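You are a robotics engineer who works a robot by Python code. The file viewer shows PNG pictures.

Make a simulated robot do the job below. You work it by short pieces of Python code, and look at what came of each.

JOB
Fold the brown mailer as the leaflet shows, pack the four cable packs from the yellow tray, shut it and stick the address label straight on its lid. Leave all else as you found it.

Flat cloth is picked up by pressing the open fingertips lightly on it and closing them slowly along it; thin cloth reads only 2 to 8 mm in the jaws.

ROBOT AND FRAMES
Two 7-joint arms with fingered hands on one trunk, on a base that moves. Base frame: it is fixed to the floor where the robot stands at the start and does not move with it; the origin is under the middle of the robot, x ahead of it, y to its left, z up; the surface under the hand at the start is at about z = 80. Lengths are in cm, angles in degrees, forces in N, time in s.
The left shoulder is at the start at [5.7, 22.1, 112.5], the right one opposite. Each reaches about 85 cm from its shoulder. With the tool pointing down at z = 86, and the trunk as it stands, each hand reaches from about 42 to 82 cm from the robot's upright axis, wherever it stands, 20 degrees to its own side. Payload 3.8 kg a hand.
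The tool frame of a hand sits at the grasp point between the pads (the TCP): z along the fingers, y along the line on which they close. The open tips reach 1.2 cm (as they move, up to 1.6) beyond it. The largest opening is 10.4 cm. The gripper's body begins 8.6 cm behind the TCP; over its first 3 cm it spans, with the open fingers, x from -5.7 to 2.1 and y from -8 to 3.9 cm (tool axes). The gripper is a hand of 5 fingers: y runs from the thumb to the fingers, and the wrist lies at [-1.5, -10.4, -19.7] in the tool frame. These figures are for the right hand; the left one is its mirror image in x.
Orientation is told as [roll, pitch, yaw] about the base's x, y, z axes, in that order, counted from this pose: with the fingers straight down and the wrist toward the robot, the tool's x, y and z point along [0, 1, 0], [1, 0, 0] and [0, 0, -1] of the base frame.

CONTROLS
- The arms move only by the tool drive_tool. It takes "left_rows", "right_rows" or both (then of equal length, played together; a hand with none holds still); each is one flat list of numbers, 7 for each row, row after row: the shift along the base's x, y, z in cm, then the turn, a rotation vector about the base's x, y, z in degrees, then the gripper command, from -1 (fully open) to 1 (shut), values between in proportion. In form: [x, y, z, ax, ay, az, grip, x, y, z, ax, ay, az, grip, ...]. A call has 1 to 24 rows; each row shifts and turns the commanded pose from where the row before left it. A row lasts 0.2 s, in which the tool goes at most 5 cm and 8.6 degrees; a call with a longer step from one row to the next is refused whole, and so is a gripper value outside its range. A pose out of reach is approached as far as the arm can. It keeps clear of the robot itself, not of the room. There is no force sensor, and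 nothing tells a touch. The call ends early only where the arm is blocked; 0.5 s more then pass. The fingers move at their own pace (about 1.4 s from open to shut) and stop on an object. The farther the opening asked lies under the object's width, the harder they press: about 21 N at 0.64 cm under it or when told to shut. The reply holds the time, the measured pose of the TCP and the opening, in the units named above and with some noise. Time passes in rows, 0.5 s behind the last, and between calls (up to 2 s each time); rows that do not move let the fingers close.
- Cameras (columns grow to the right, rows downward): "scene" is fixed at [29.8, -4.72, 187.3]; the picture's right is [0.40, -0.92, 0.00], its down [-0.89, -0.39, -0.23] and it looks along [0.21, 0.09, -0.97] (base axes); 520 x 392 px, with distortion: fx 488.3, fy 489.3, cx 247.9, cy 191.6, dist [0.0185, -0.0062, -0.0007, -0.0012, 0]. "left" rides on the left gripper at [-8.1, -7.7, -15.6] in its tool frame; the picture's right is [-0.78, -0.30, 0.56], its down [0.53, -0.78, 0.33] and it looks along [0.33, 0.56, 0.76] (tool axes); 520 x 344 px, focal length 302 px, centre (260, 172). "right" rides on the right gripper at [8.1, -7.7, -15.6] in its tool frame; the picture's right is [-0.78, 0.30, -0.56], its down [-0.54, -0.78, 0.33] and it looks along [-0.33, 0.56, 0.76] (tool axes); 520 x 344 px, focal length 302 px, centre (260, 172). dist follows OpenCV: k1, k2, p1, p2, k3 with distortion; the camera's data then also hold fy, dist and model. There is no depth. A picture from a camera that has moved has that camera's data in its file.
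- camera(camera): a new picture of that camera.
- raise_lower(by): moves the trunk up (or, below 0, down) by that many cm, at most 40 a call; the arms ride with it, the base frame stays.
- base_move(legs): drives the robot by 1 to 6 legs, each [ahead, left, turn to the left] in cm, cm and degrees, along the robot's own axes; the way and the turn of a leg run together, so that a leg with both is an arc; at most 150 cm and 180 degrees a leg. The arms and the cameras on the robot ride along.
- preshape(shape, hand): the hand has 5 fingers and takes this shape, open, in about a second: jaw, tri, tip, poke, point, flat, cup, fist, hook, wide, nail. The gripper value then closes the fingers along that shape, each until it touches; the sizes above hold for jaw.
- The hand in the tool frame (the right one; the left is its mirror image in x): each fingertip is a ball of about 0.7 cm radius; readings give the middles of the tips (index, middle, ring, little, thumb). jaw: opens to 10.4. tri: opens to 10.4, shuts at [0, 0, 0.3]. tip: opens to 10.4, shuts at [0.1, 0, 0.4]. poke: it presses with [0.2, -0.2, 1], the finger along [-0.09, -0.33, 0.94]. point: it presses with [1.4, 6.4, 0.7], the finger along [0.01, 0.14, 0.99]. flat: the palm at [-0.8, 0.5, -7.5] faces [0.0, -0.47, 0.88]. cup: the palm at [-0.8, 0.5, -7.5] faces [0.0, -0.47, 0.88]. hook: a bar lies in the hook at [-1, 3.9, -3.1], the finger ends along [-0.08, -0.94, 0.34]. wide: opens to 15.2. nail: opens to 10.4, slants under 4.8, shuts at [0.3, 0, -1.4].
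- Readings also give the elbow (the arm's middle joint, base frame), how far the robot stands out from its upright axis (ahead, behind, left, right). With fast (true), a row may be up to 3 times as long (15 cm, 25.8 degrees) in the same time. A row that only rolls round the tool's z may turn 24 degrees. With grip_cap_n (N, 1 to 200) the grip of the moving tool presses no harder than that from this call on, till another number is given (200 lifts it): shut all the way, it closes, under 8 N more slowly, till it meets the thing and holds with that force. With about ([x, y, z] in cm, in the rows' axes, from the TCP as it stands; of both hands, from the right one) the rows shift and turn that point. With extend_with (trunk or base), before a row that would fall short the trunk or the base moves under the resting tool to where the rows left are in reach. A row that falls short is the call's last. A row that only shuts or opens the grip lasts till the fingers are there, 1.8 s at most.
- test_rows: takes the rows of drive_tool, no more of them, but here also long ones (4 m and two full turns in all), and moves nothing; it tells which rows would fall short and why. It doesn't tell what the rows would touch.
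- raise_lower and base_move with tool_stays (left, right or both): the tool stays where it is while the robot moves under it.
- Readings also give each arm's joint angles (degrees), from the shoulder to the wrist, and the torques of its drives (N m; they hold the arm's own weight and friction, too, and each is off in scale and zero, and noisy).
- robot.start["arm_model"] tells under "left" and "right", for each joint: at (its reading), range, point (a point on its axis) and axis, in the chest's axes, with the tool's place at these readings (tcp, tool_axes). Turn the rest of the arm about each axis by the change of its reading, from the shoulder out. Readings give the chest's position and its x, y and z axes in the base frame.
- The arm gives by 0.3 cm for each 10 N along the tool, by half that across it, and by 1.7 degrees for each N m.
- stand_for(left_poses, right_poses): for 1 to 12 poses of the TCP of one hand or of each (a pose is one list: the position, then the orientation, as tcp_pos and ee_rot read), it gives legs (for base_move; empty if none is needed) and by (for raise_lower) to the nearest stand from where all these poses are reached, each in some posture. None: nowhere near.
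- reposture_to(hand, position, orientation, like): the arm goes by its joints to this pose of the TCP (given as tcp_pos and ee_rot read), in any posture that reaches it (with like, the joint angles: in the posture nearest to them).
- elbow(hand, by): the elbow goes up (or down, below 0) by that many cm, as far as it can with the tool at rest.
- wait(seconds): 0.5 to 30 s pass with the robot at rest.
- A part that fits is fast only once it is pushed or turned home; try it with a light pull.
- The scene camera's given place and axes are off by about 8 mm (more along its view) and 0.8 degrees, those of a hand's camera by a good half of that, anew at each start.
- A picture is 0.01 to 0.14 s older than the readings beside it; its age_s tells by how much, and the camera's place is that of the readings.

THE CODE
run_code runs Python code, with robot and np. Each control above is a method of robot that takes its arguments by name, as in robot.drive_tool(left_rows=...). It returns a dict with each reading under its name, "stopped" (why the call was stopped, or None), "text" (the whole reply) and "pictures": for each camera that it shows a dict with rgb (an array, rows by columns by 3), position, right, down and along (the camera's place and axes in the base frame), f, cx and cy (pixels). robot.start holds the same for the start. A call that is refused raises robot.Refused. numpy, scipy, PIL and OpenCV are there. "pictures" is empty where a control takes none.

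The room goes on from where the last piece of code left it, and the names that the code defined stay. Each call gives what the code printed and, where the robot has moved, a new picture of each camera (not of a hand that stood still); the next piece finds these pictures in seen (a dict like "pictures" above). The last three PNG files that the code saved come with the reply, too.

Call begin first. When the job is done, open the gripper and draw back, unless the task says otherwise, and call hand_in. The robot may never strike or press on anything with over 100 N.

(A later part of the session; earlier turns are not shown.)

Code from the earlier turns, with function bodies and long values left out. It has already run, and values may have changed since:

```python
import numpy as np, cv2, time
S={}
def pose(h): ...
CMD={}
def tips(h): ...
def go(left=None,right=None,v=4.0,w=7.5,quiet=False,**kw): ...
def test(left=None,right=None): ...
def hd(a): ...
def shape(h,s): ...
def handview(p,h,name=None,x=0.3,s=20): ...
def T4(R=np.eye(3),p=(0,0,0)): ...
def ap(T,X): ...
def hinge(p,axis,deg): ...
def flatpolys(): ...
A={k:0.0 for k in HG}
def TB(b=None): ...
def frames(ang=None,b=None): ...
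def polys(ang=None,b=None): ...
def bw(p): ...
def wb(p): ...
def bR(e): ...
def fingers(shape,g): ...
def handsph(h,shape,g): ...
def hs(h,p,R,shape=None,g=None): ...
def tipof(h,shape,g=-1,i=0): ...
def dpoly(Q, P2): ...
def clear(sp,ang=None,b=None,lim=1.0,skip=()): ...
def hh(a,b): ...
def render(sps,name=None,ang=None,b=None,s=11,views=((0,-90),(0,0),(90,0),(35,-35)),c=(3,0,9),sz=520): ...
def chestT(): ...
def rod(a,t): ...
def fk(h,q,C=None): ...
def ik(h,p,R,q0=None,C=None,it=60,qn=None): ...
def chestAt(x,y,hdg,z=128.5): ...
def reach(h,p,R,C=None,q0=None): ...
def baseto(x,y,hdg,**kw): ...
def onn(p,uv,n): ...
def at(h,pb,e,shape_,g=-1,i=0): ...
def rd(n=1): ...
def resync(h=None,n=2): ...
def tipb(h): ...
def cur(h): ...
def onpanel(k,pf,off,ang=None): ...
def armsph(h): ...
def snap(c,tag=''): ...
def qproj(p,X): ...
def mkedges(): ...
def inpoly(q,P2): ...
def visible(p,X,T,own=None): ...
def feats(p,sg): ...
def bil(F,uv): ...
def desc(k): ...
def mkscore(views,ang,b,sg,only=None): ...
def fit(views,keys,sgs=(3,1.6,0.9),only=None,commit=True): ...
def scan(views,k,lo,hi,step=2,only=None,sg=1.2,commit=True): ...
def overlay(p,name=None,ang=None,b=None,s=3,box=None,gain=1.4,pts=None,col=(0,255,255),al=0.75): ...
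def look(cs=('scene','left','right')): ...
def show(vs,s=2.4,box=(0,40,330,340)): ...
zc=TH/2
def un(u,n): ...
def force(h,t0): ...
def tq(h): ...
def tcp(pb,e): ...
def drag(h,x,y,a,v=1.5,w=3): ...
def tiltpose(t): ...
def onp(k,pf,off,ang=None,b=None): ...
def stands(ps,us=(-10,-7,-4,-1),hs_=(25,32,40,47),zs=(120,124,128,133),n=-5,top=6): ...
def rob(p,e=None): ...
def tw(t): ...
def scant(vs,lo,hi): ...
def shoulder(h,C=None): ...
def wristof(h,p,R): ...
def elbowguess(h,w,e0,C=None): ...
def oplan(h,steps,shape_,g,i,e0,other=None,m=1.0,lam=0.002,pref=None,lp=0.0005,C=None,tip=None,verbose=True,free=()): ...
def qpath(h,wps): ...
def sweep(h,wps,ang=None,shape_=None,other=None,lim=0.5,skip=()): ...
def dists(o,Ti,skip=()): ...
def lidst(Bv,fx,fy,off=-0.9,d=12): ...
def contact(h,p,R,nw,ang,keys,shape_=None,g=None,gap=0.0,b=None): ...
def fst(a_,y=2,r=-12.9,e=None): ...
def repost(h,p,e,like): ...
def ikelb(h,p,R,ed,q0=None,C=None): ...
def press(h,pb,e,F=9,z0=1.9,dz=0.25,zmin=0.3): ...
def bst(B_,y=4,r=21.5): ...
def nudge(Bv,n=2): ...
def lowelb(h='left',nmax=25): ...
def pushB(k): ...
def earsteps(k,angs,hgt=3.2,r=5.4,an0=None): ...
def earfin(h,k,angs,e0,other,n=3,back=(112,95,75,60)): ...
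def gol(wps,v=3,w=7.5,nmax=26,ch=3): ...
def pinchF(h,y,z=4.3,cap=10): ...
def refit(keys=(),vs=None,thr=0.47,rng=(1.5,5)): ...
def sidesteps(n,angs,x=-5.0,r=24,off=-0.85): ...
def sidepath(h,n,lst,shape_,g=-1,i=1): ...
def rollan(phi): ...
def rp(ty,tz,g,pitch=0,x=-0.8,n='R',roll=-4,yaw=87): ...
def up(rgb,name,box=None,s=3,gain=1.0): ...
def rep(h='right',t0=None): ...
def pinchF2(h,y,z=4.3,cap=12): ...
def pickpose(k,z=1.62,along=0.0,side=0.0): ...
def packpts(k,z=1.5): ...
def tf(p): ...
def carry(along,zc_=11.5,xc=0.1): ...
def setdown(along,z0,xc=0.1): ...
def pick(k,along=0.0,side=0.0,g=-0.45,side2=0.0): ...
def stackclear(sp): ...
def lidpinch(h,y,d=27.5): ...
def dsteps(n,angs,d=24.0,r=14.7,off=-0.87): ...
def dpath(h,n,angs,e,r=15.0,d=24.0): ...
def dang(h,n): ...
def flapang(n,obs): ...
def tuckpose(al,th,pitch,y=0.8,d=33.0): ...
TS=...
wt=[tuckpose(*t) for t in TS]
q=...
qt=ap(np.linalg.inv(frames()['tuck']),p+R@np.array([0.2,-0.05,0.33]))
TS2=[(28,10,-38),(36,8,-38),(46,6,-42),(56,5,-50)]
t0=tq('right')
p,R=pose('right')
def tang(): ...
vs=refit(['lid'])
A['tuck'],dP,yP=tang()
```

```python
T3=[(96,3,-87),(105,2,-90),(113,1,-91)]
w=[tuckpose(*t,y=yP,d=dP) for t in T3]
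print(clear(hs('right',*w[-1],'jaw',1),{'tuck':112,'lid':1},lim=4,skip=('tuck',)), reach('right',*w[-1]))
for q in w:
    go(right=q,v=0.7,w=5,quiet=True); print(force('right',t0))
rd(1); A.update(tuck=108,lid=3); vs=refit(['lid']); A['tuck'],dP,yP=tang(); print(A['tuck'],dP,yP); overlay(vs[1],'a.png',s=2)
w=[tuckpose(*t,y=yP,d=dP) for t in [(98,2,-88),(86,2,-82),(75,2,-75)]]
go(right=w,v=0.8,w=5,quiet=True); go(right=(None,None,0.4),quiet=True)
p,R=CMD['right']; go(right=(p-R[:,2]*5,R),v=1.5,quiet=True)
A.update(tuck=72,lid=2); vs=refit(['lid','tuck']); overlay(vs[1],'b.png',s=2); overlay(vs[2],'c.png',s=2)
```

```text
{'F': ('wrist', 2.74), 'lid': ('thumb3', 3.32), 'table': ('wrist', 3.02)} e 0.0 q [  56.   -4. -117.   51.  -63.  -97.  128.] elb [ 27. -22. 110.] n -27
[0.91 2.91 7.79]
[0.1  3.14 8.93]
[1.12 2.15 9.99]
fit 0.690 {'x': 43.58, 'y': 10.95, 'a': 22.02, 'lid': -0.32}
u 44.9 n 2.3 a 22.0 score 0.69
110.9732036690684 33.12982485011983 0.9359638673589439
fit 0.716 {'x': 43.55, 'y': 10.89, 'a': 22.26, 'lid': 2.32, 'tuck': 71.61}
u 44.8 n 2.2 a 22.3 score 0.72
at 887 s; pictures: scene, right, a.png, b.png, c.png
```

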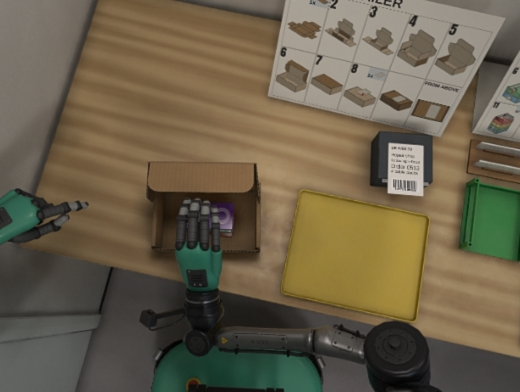

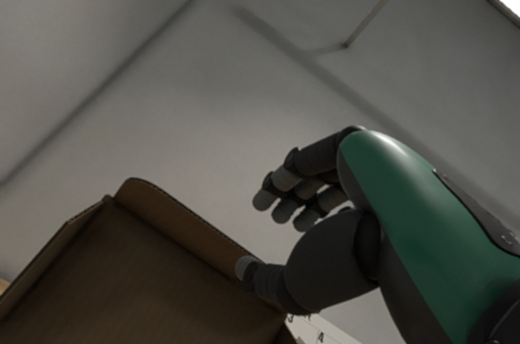

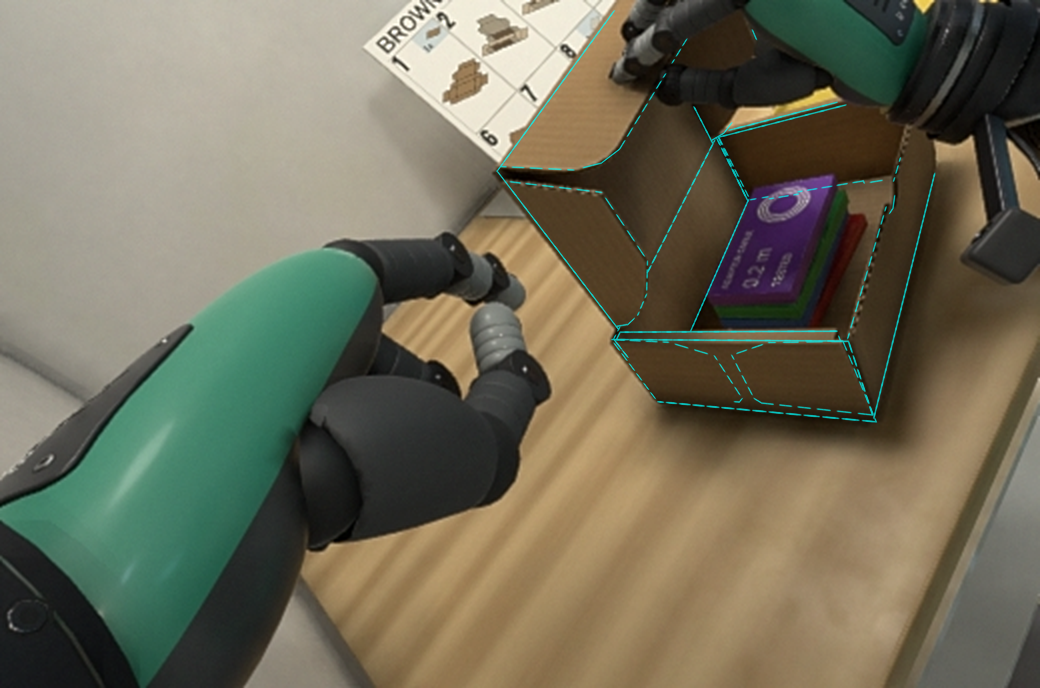

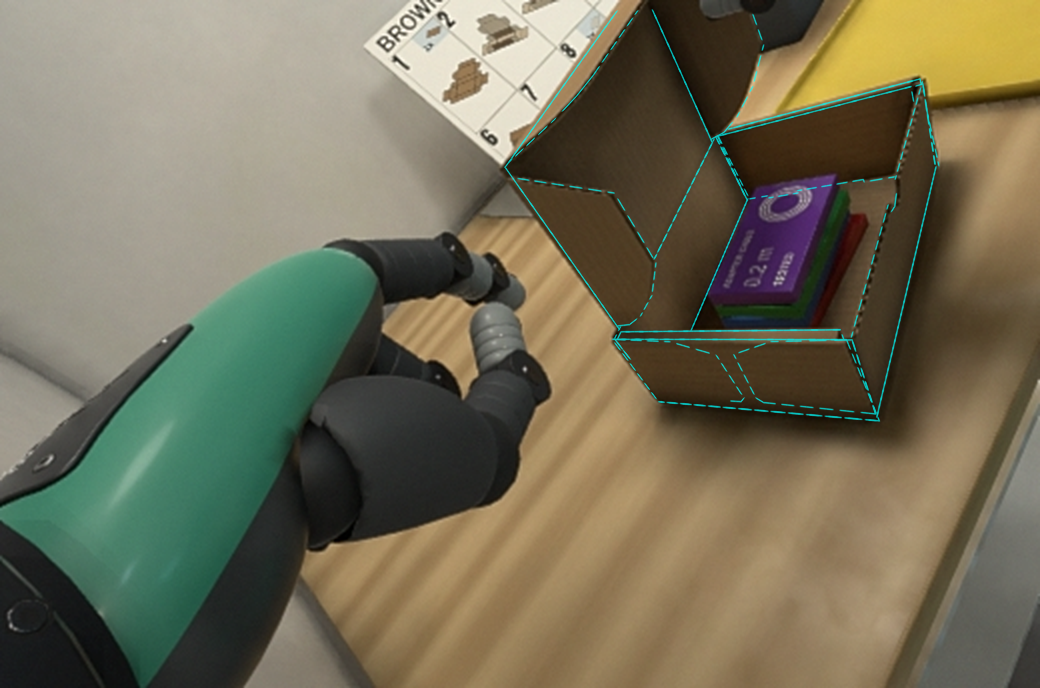

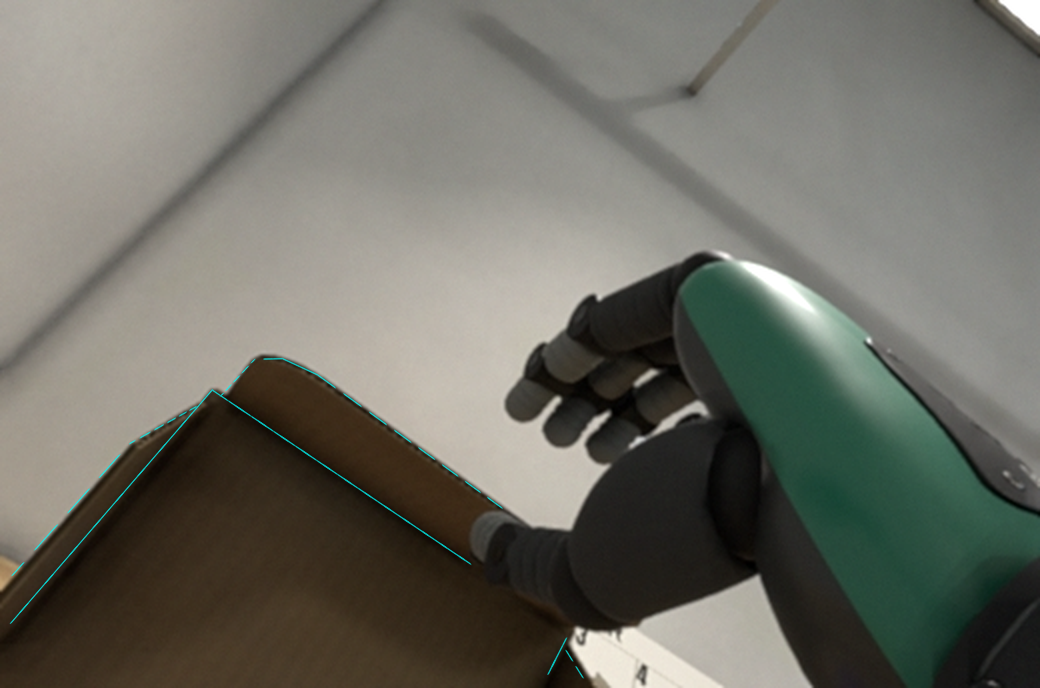

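```python
A['tuck']=70.0
def vpose(th,al,dt=4.0,df=4.0,pitch=None,dist=None,y=0.4,back=0.0):
    """th: lid's tilt from upright; the thumb on the tuck dt from the crease; the fingers on the lid df below it (or pitch+dist given)"""
    an={'lid':th+90-A['B'],'tuck':al}
    T=onp('tuck',(28.14+dt,y),-0.84-back,an); Fp=onp('lid',(28.14-df,y),-0.84,an); v=Fp-T
    if dist is None: dist=np.hypot(v[0],v[2])
    if pitch is None: pitch=-np.degrees(np.arctan2(v[2],v[0]))-1.2
    g=1-(dist-1.42)/5.2
    return at('right',T,(0,pitch,0),'jaw',g,4)+(g,),an,pitch
print([ (g,(tipof('right','jaw',g,1)-tipof('right','jaw',g,4))) for g in(-0.2,0,0.15)])
for a_ in [(0,70,4,4,9,7.5),(15,70,4,4,9,7.5),(30,70,4,4,9,7.5),(45,70),(47,82),(49,95),(51,107),(58,107),(63,107),(68,106)]:
    q,an,pt=vpose(*a_); sp=hs('right',q[0],q[1],'jaw',q[2]); print(a_,'pitch %.0f g %.2f'%(pt,q[2]),clear(sp,an,lim=0.9),onp('tuck',(34.64,0),0,an).round(1),reach('right',*q[:2])[:40])
th0=A['lid']+A['B']-90
q,an,_=vpose(th0,70,4,4,9,7.5,back=1.2)
p,R=CMD['right']; w=[(p+[0,0,7],R),(bw((0,0,30)),bR((0,-25,0)),q[2]),(q[0]+[0,0,2.5],q[1]),q]
r_=sweep('right',w,other=armsph('left')); test(right=w)
if not r_: go(right=w,v=3,w=7)
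vs=refit(['lid','tuck']); show(vs)
```

```text
[(-0.2, array([-1.1 ,  7.68,  0.16])), (0, array([-1.1 ,  6.65,  0.16])), (0.15, array([-1.1 ,  5.85,  0.14]))]
(0, 70, 4, 4, 9, 7.5) pitch 9 g -0.17 {'tuck': ('thumb3', 0.0)} [ 1.2 -0.  23.4] e 0.0 q [ 75.  -4. -68.  53.  41. -79.  
(15, 70, 4, 4, 9, 7.5) pitch 9 g -0.17 {'tuck': ('thumb3', 0.0)} [-2.8 -0.  21.3] e 0.0 q [ 70.   2. -69.  68.  38. -84.  
(30, 70, 4, 4, 9, 7.5) pitch 9 g -0.17 {'tuck': ('thumb3', 0.0)} [-6.1 -0.  18.2] e 0.0 q [ 65.   5. -70.  78.  35. -87.  
(45, 70) pitch 9 g -0.17 {'lid': ('middle3', 0.01), 'tuck': ('thumb3', 0.0)} [-8.5  0.  14.3] e 0.0 q [ 60.   7. -72.  83.  32. -86.  
(47, 82) pitch 1 g -0.10 {'lid': ('index3', 0.0), 'tuck': ('thumb3', 0.0)} [-8.   0.  12.6] e 0.0 q [ 58.  10. -75.  89.  23. -84.  
(49, 95) pitch -8 g -0.00 {'lid': ('index3', -0.01), 'tuck': ('thumb3', 0.0)} [-7.1  0.  11.1] e 0.0 q [ 56.  12. -80.  93.  13. -82.  
(51, 107) pitch -16 g 0.10 {'lid': ('index3', -0.01), 'tuck': ('thumb3', 0.0)} [-6. -0. 10.] e 0.0 q [ 55.  13. -84.  95.   2. -81.  
(58, 107) pitch -23 g 0.10 {'lid': ('index3', -0.01), 'tuck': ('thumb3', 0.0)} [-6.2 -0.   8.3] e 0.0 q [ 53.  14. -88.  96.  -8. -81.  
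(63, 107) pitch -28 g 0.10 {'lid': ('index3', -0.01), 'tuck': ('thumb3', -0.0)} [-6.3 -0.   7.1] e 0.0 q [ 51.  14. -91.  95. -15. -81.  
(68, 106) pitch -32 g 0.09 {'F': ('thumb3', 0.75), 'lid': ('index3', -0.01), 'tuck': ('thumb3', -0.0)} [-6.3 -0.   6. ] e 0.0 q [ 50.  13. -94.  94. -22. -81.  
sweep right {}
every row is in reach
right fingertips at the last pose, as now bent (base frame): [[52.5, 15.6, 103.3], [53.1, 13.9, 103.3], [53.9, 12.5, 103.7], [54.7, 11.3, 104.8], [48.5, 13.3, 104.1]]
right at [ 50.68  14.04 104.  ] [0.2, 9.0, 22.6] err [ 0.01 -0.19 -0.14] [0.18 0.08 0.31] gap 6.24 
fit 0.704 {'x': 43.56, 'y': 10.9, 'a': 22.2, 'lid': 1.59, 'tuck': 72.62}
u 44.8 n 2.2 a 22.2 score 0.70
at 890 s; pictures: scene, right, a.png, b.png, c.png
```

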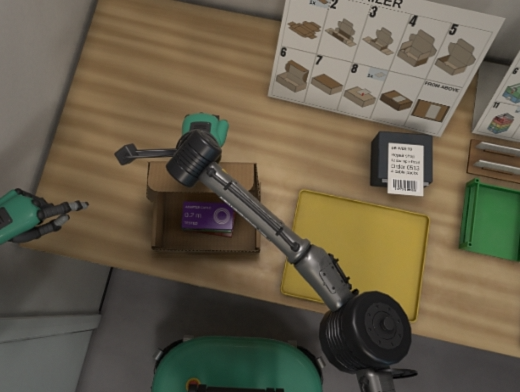

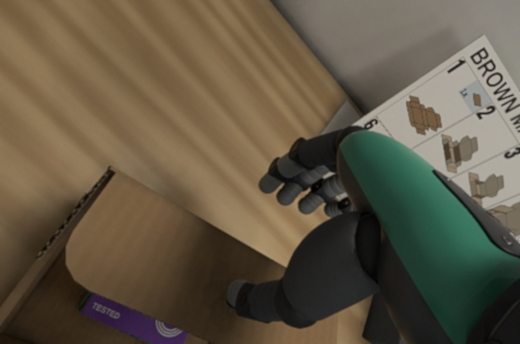

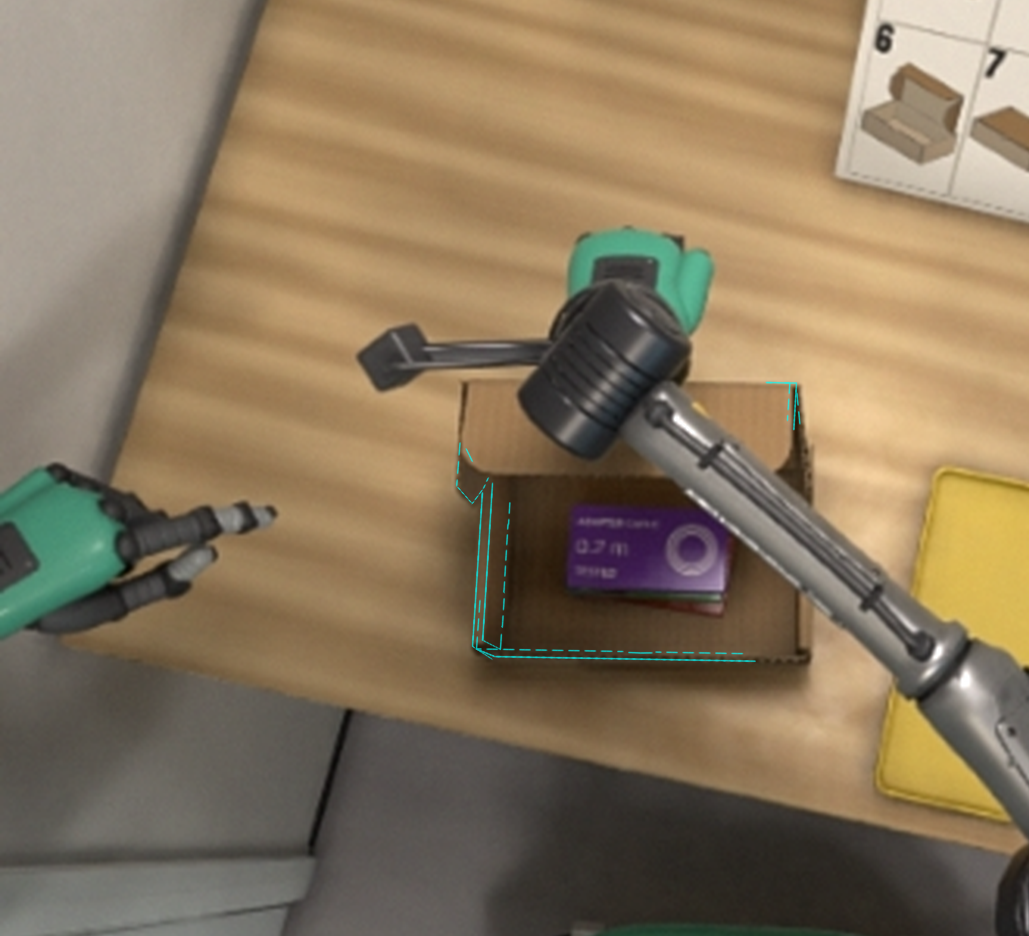

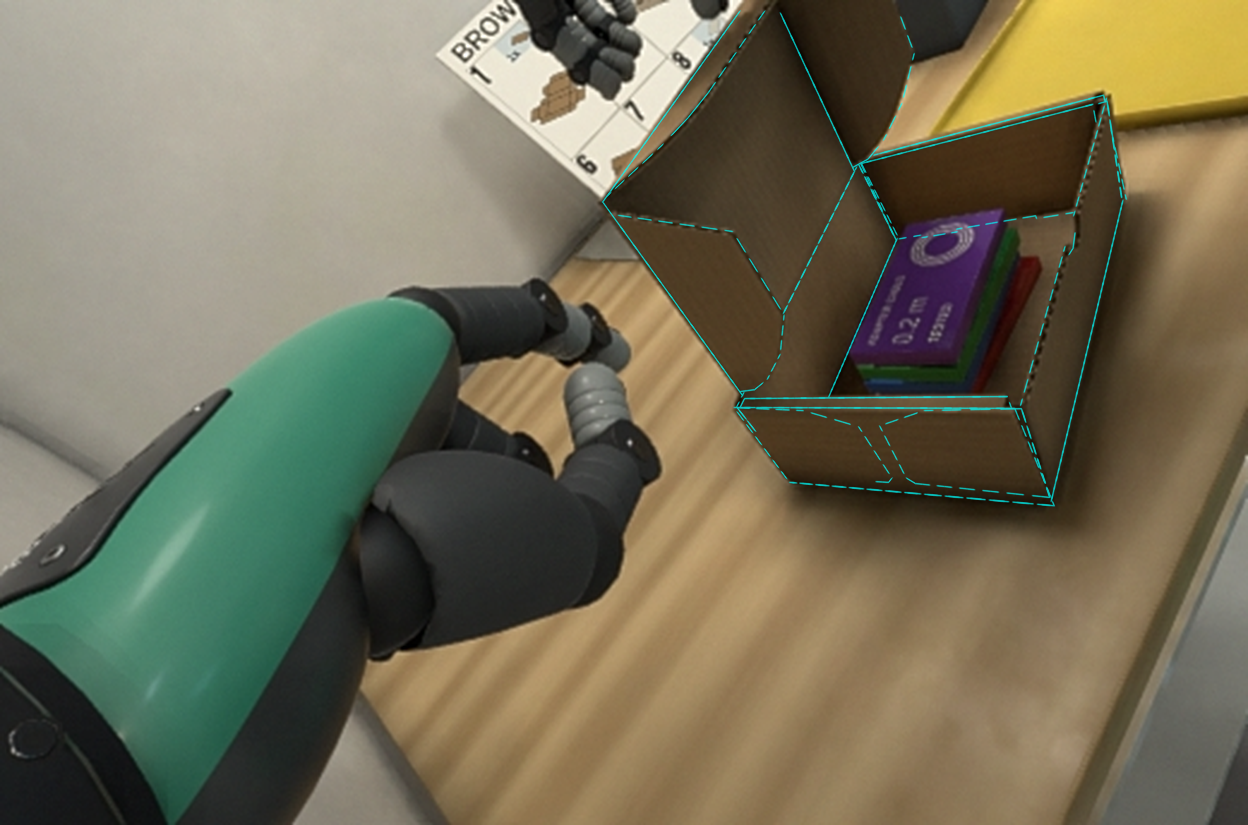

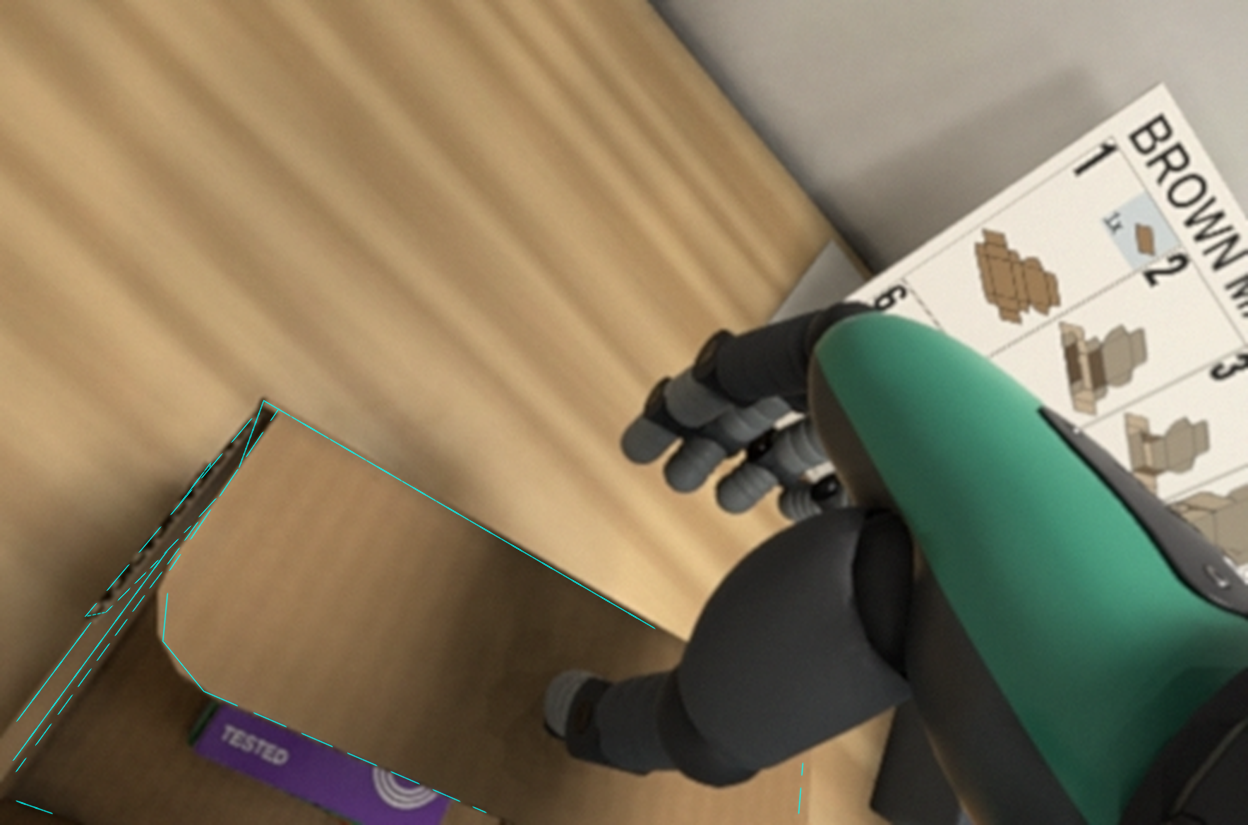

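```python
def tstate():
    """where the thumb and fingers are relative to tuck and lid"""
    T=frames(); t=tips('right'); a=ap(np.linalg.inv(T['tuck']),t[4]); b=ap(np.linalg.inv(T['lid']),t[:2])
    print('thumb dt %.2f off %.2f | fingers df %s off %s'%(a[0]-28.14,a[2]-zc,28.14-b[:,0],b[:,2]-zc))
go(right=vpose(0,76,4,4,9,7.5)[0],v=0.6,quiet=True); t0=tq('right')
for th in (7,14,21,28):
    go(right=vpose(th,78,4,4,9,7.4)[0],v=0.9,quiet=True); print(th,force('right',t0))
A.update(lid=30,tuck=77); vs=refit(['lid','tuck','dL','dR']); tstate(); show(vs)
```

```text
7 [ 0.33 -0.39  0.39]
14 [ 0.22 -0.18  1.17]
21 [ 0.18 -0.58  1.71]
28 [1.01 0.3  1.9 ]
fit 0.569 {'x': 43.51, 'y': 10.97, 'a': 22.14, 'lid': 30.58, 'tuck': 69.35, 'dL': 96.37, 'dR': 85.3}
u 44.8 n 2.3 a 22.1 score 0.56
thumb dt 4.26 off -0.29 | fingers df [2.96 2.98] off [-2.1  -2.17]
at 895 s; pictures: scene, right, a.png, b.png, c.png
```

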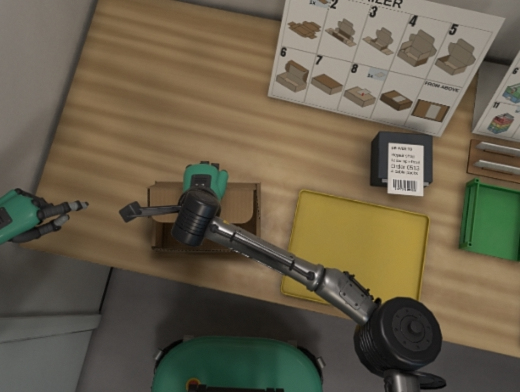

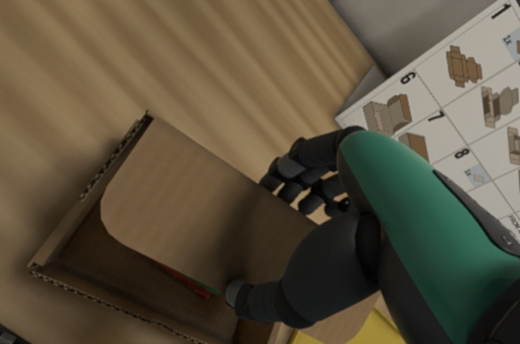

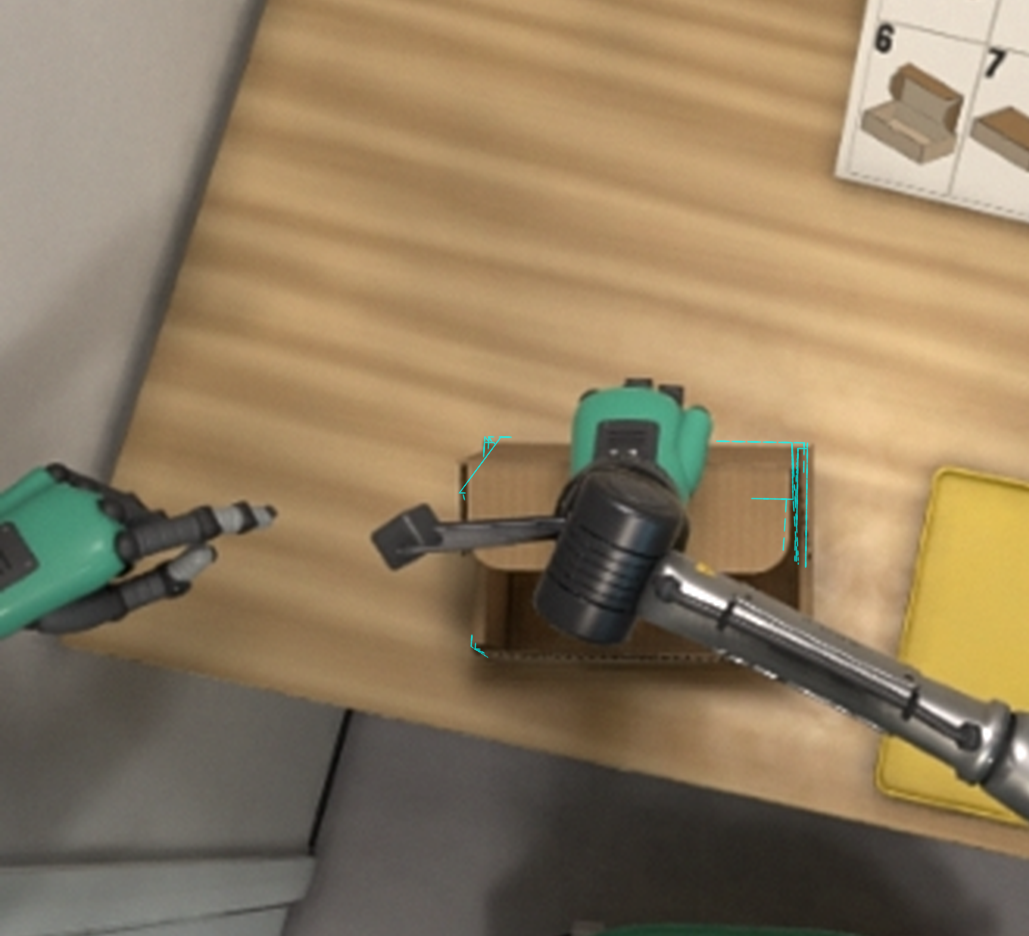

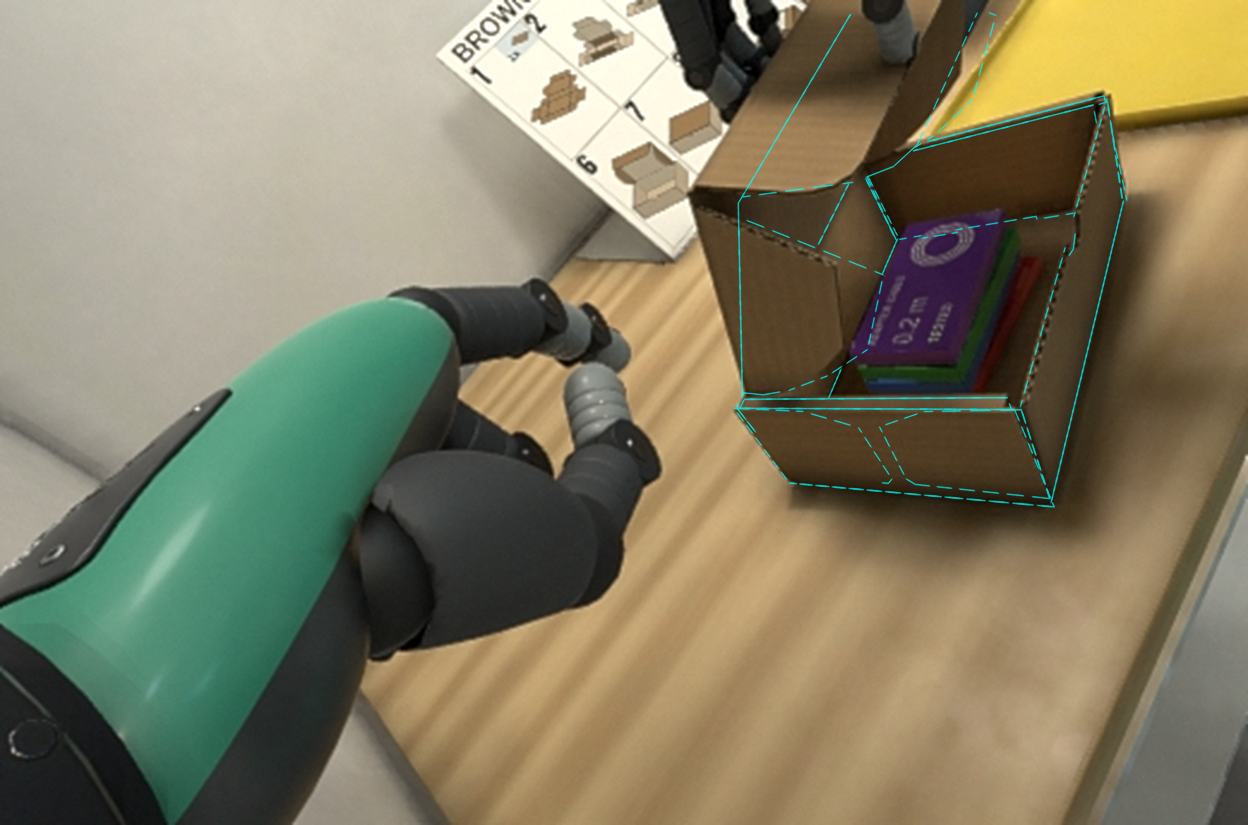

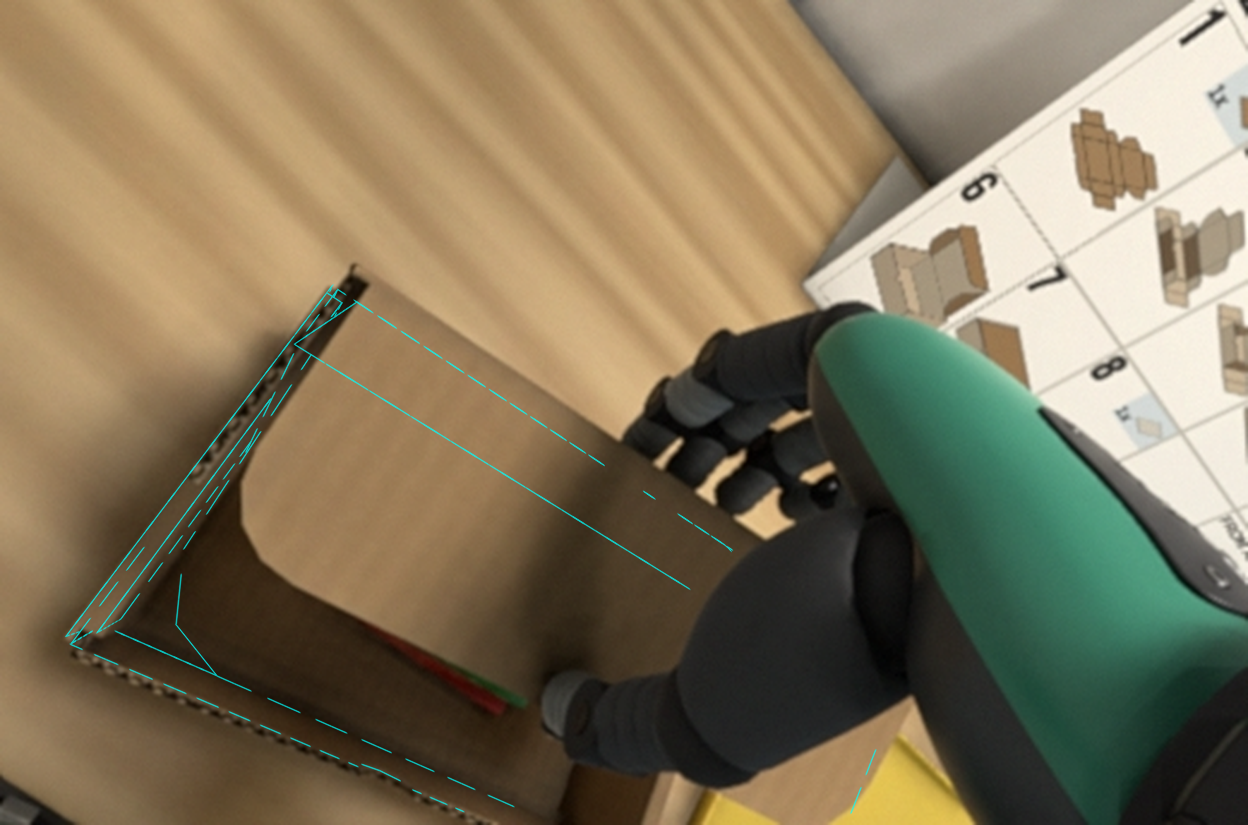

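```python
A.update(lid=21,tuck=88,dL=86,dR=84); fit(vs,['lid','tuck'],sgs=(3,2,1.2)); fit(vs,['x','y','a','lid','tuck','dL','F'],sgs=(1.2,0.9)); tstate(); show(vs)
```

```text
fit 0.703 {'lid': 21.8, 'tuck': 87.43}
fit 0.686 {'x': 43.38, 'y': 10.93, 'a': 22.3, 'lid': 21.21, 'tuck': 88.75, 'dL': 89.39, 'F': 89.45}
thumb dt 6.29 off -0.75 | fingers df [2.81 2.81] off [-0.41 -0.47]
at 895 s; pictures: a.png, b.png, c.png
```

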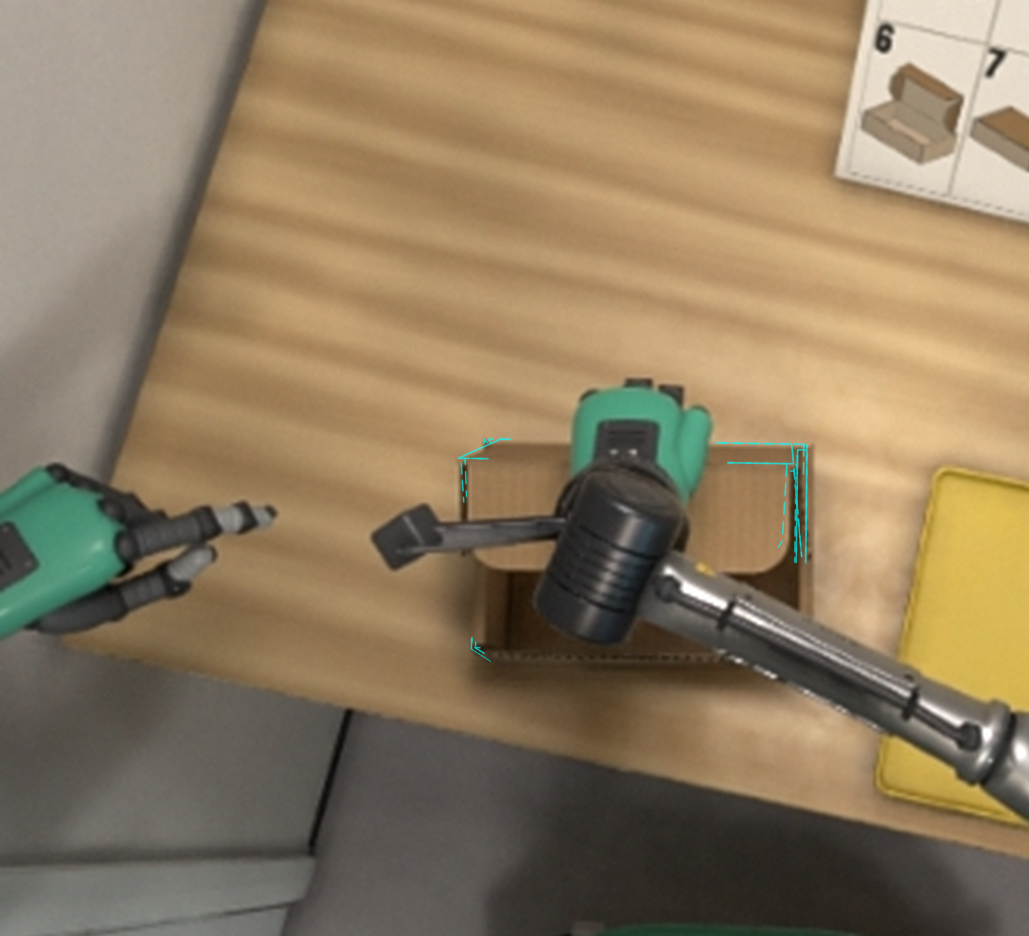

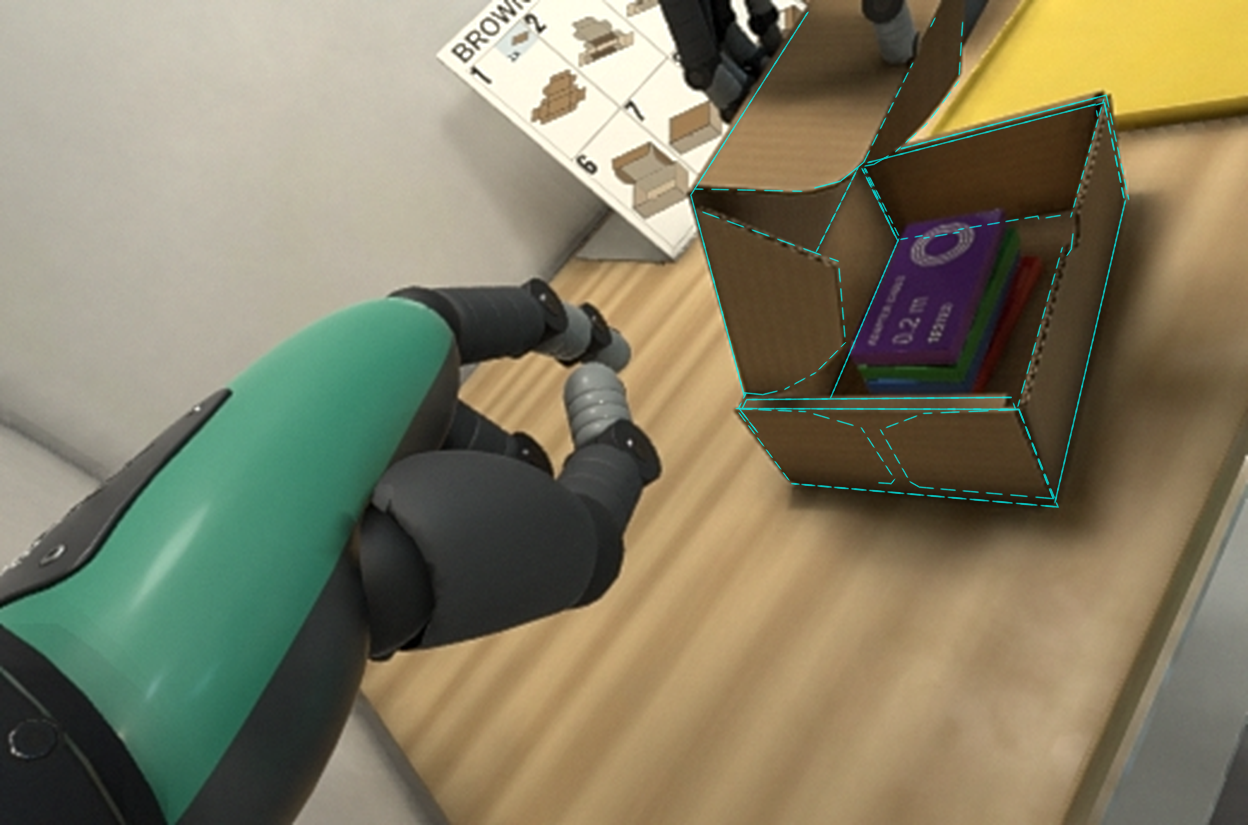

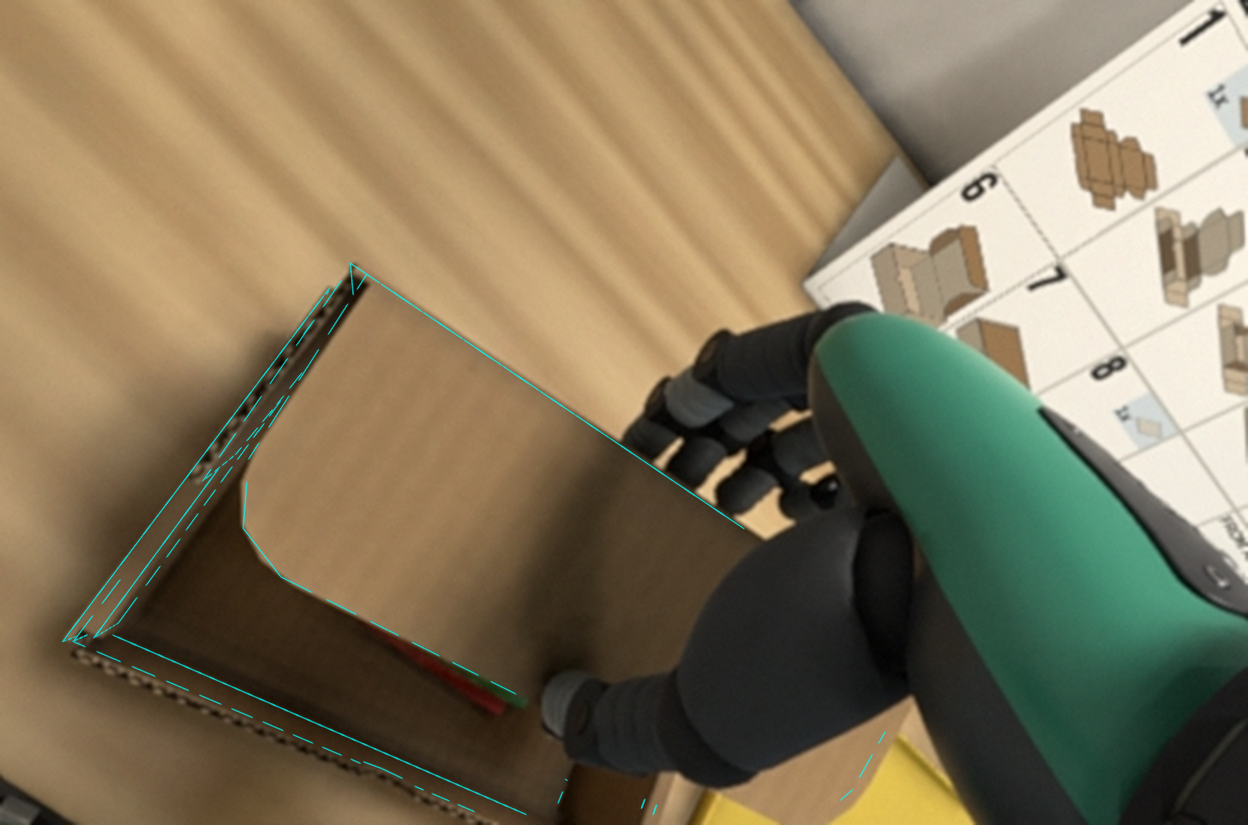

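```python
A['F']=87.3; fit(vs,['x','y','a'],sgs=(1.0,))
t0=tq('right')
for a_ in [(22,88,5.3,2.9),(23,87,4.5,3.0),(29,86,4.5,3.2),(35,85,4.5,3.4),(42,84,4.5,3.6)]:
    q,an,pt=vpose(*a_); go(right=q,v=0.7,w=4,quiet=True); print(a_,'%.0f %.2f'%(pt,q[2]),force('right',t0),S['right_finger_gap'])
A.update(an); vs=look(); fit(vs,['lid','tuck'],sgs=(3,2,1.2)); fit(vs,['x','y','a','lid','tuck'],sgs=(1.2,0.9)); tstate(); show(vs)
```

```text
fit 0.689 {'x': 43.39, 'y': 10.91, 'a': 22.32}
(22, 88, 5.3, 2.9) 10 -0.12 [-0.08 -0.63  0.15] 5.36
(23, 87, 4.5, 3.0) 13 -0.01 [ 0.31  0.14 -1.43] 5.36
(29, 86, 4.5, 3.2) 9 -0.04 [1.14 0.17 2.91] 5.5
(35, 85, 4.5, 3.4) 5 -0.07 [-0.   -0.74  3.13] 5.51
(42, 84, 4.5, 3.6) -0 -0.11 [-1.03 -1.04  1.92] 5.8
fit 0.567 {'lid': 38.89, 'tuck': 89.22}
fit 0.650 {'x': 42.88, 'y': 10.62, 'a': 20.78, 'lid': 37.3, 'tuck': 94.29}
thumb dt 5.39 off -0.40 | fingers df [4.21 4.15] off [-0.49 -0.45]
at 900 s; pictures: scene, right, a.png, b.png, c.png
```

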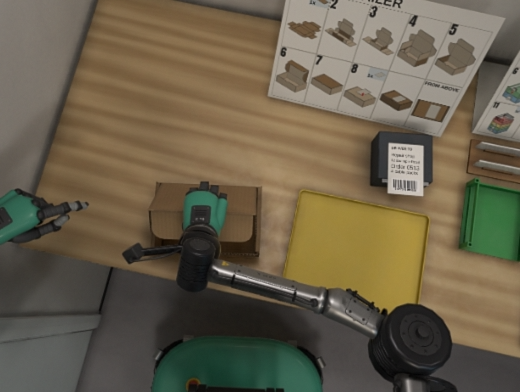

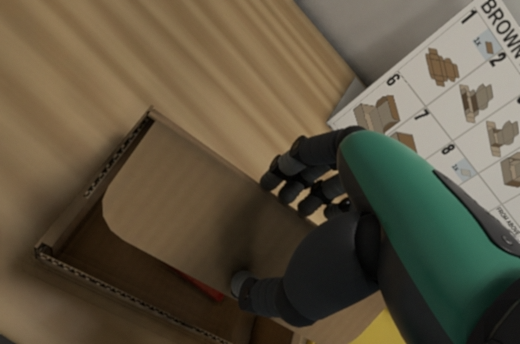

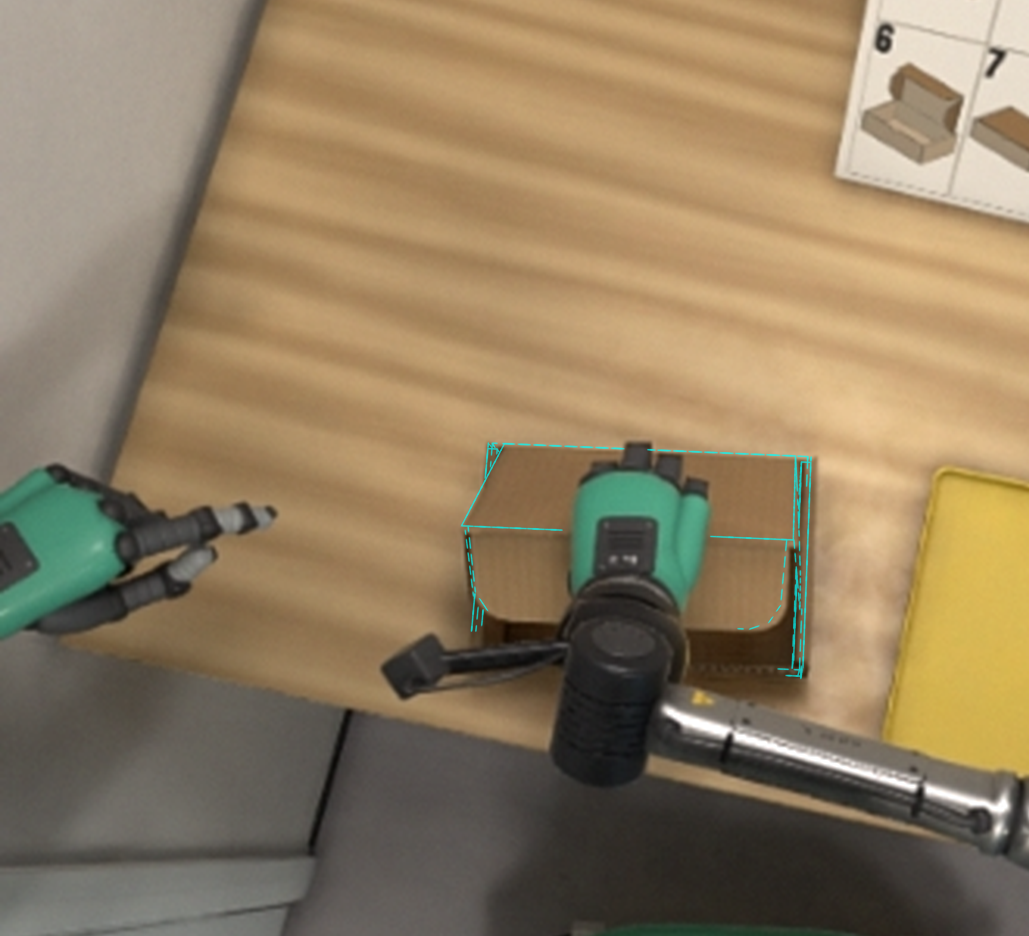

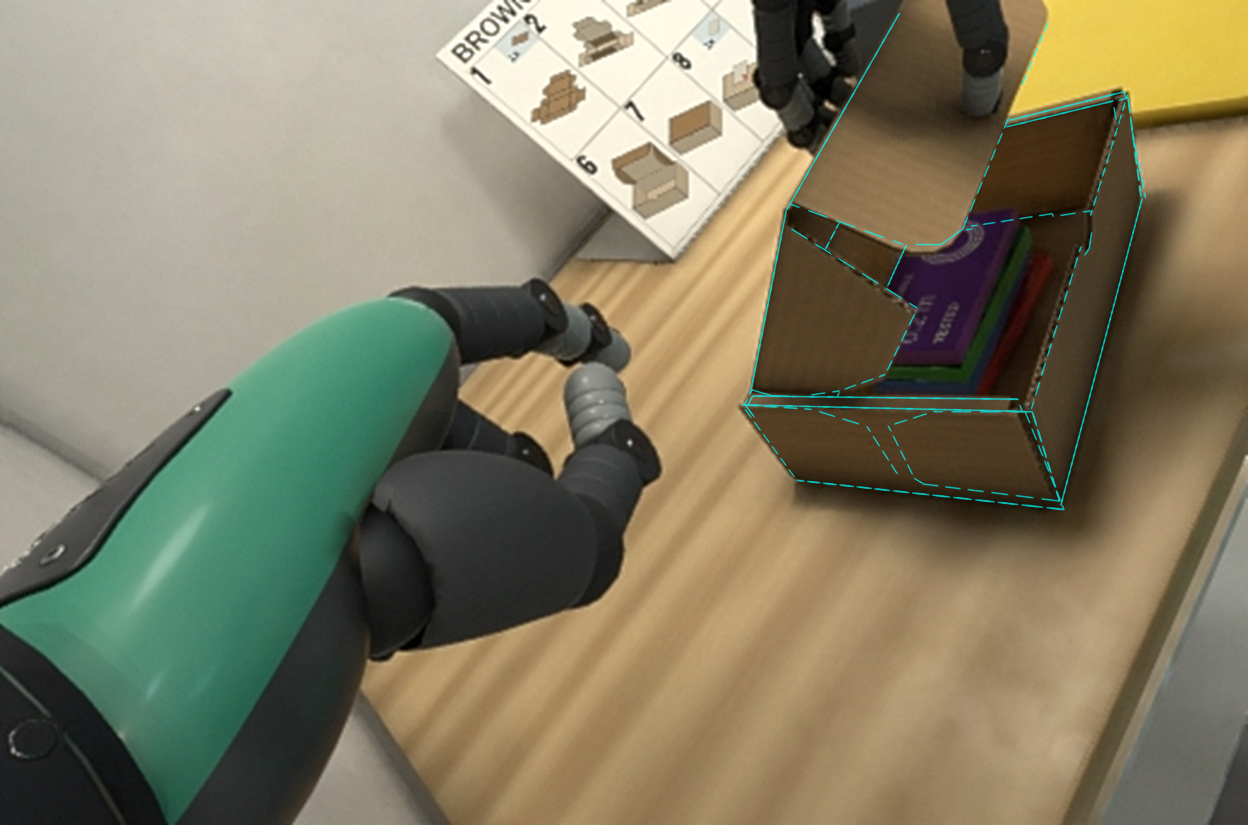

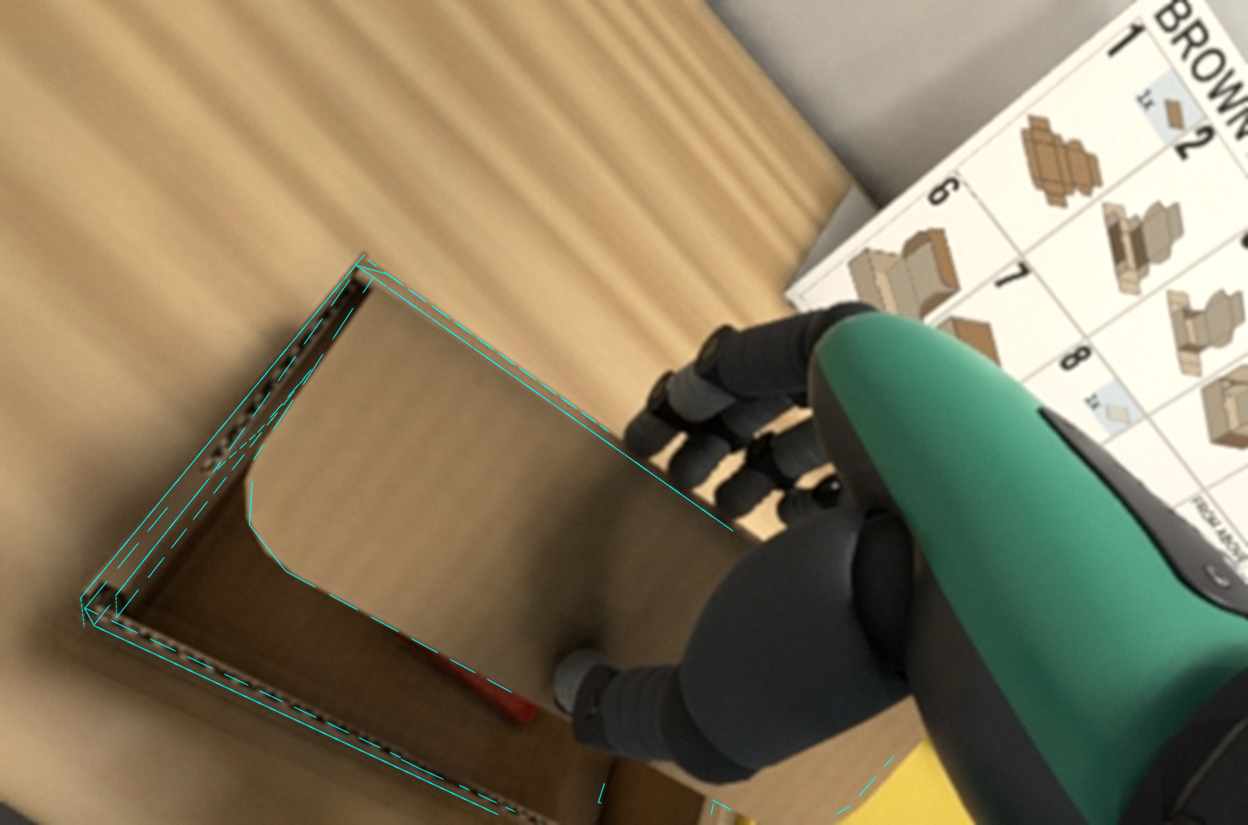

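```python
up(vs[1],'a.png',box=(290,70,480,230),s=6,gain=2.0)
up(vs[0],'b.png',box=(135,165,285,275),s=8,gain=1.7)
up(vs[2],'c.png',box=(10,90,180,290),s=5,gain=2.4)
print(S['right_fingertips'])
```

```text
[[0.63, 3.99, 0.33], [-1.13, 3.87, 0.3], [-2.82, 3.57, 0.02], [-4.15, 3.74, -1.15], [0.01, -3.27, 0.31]]
at 900 s; pictures: a.png, b.png, c.png
```

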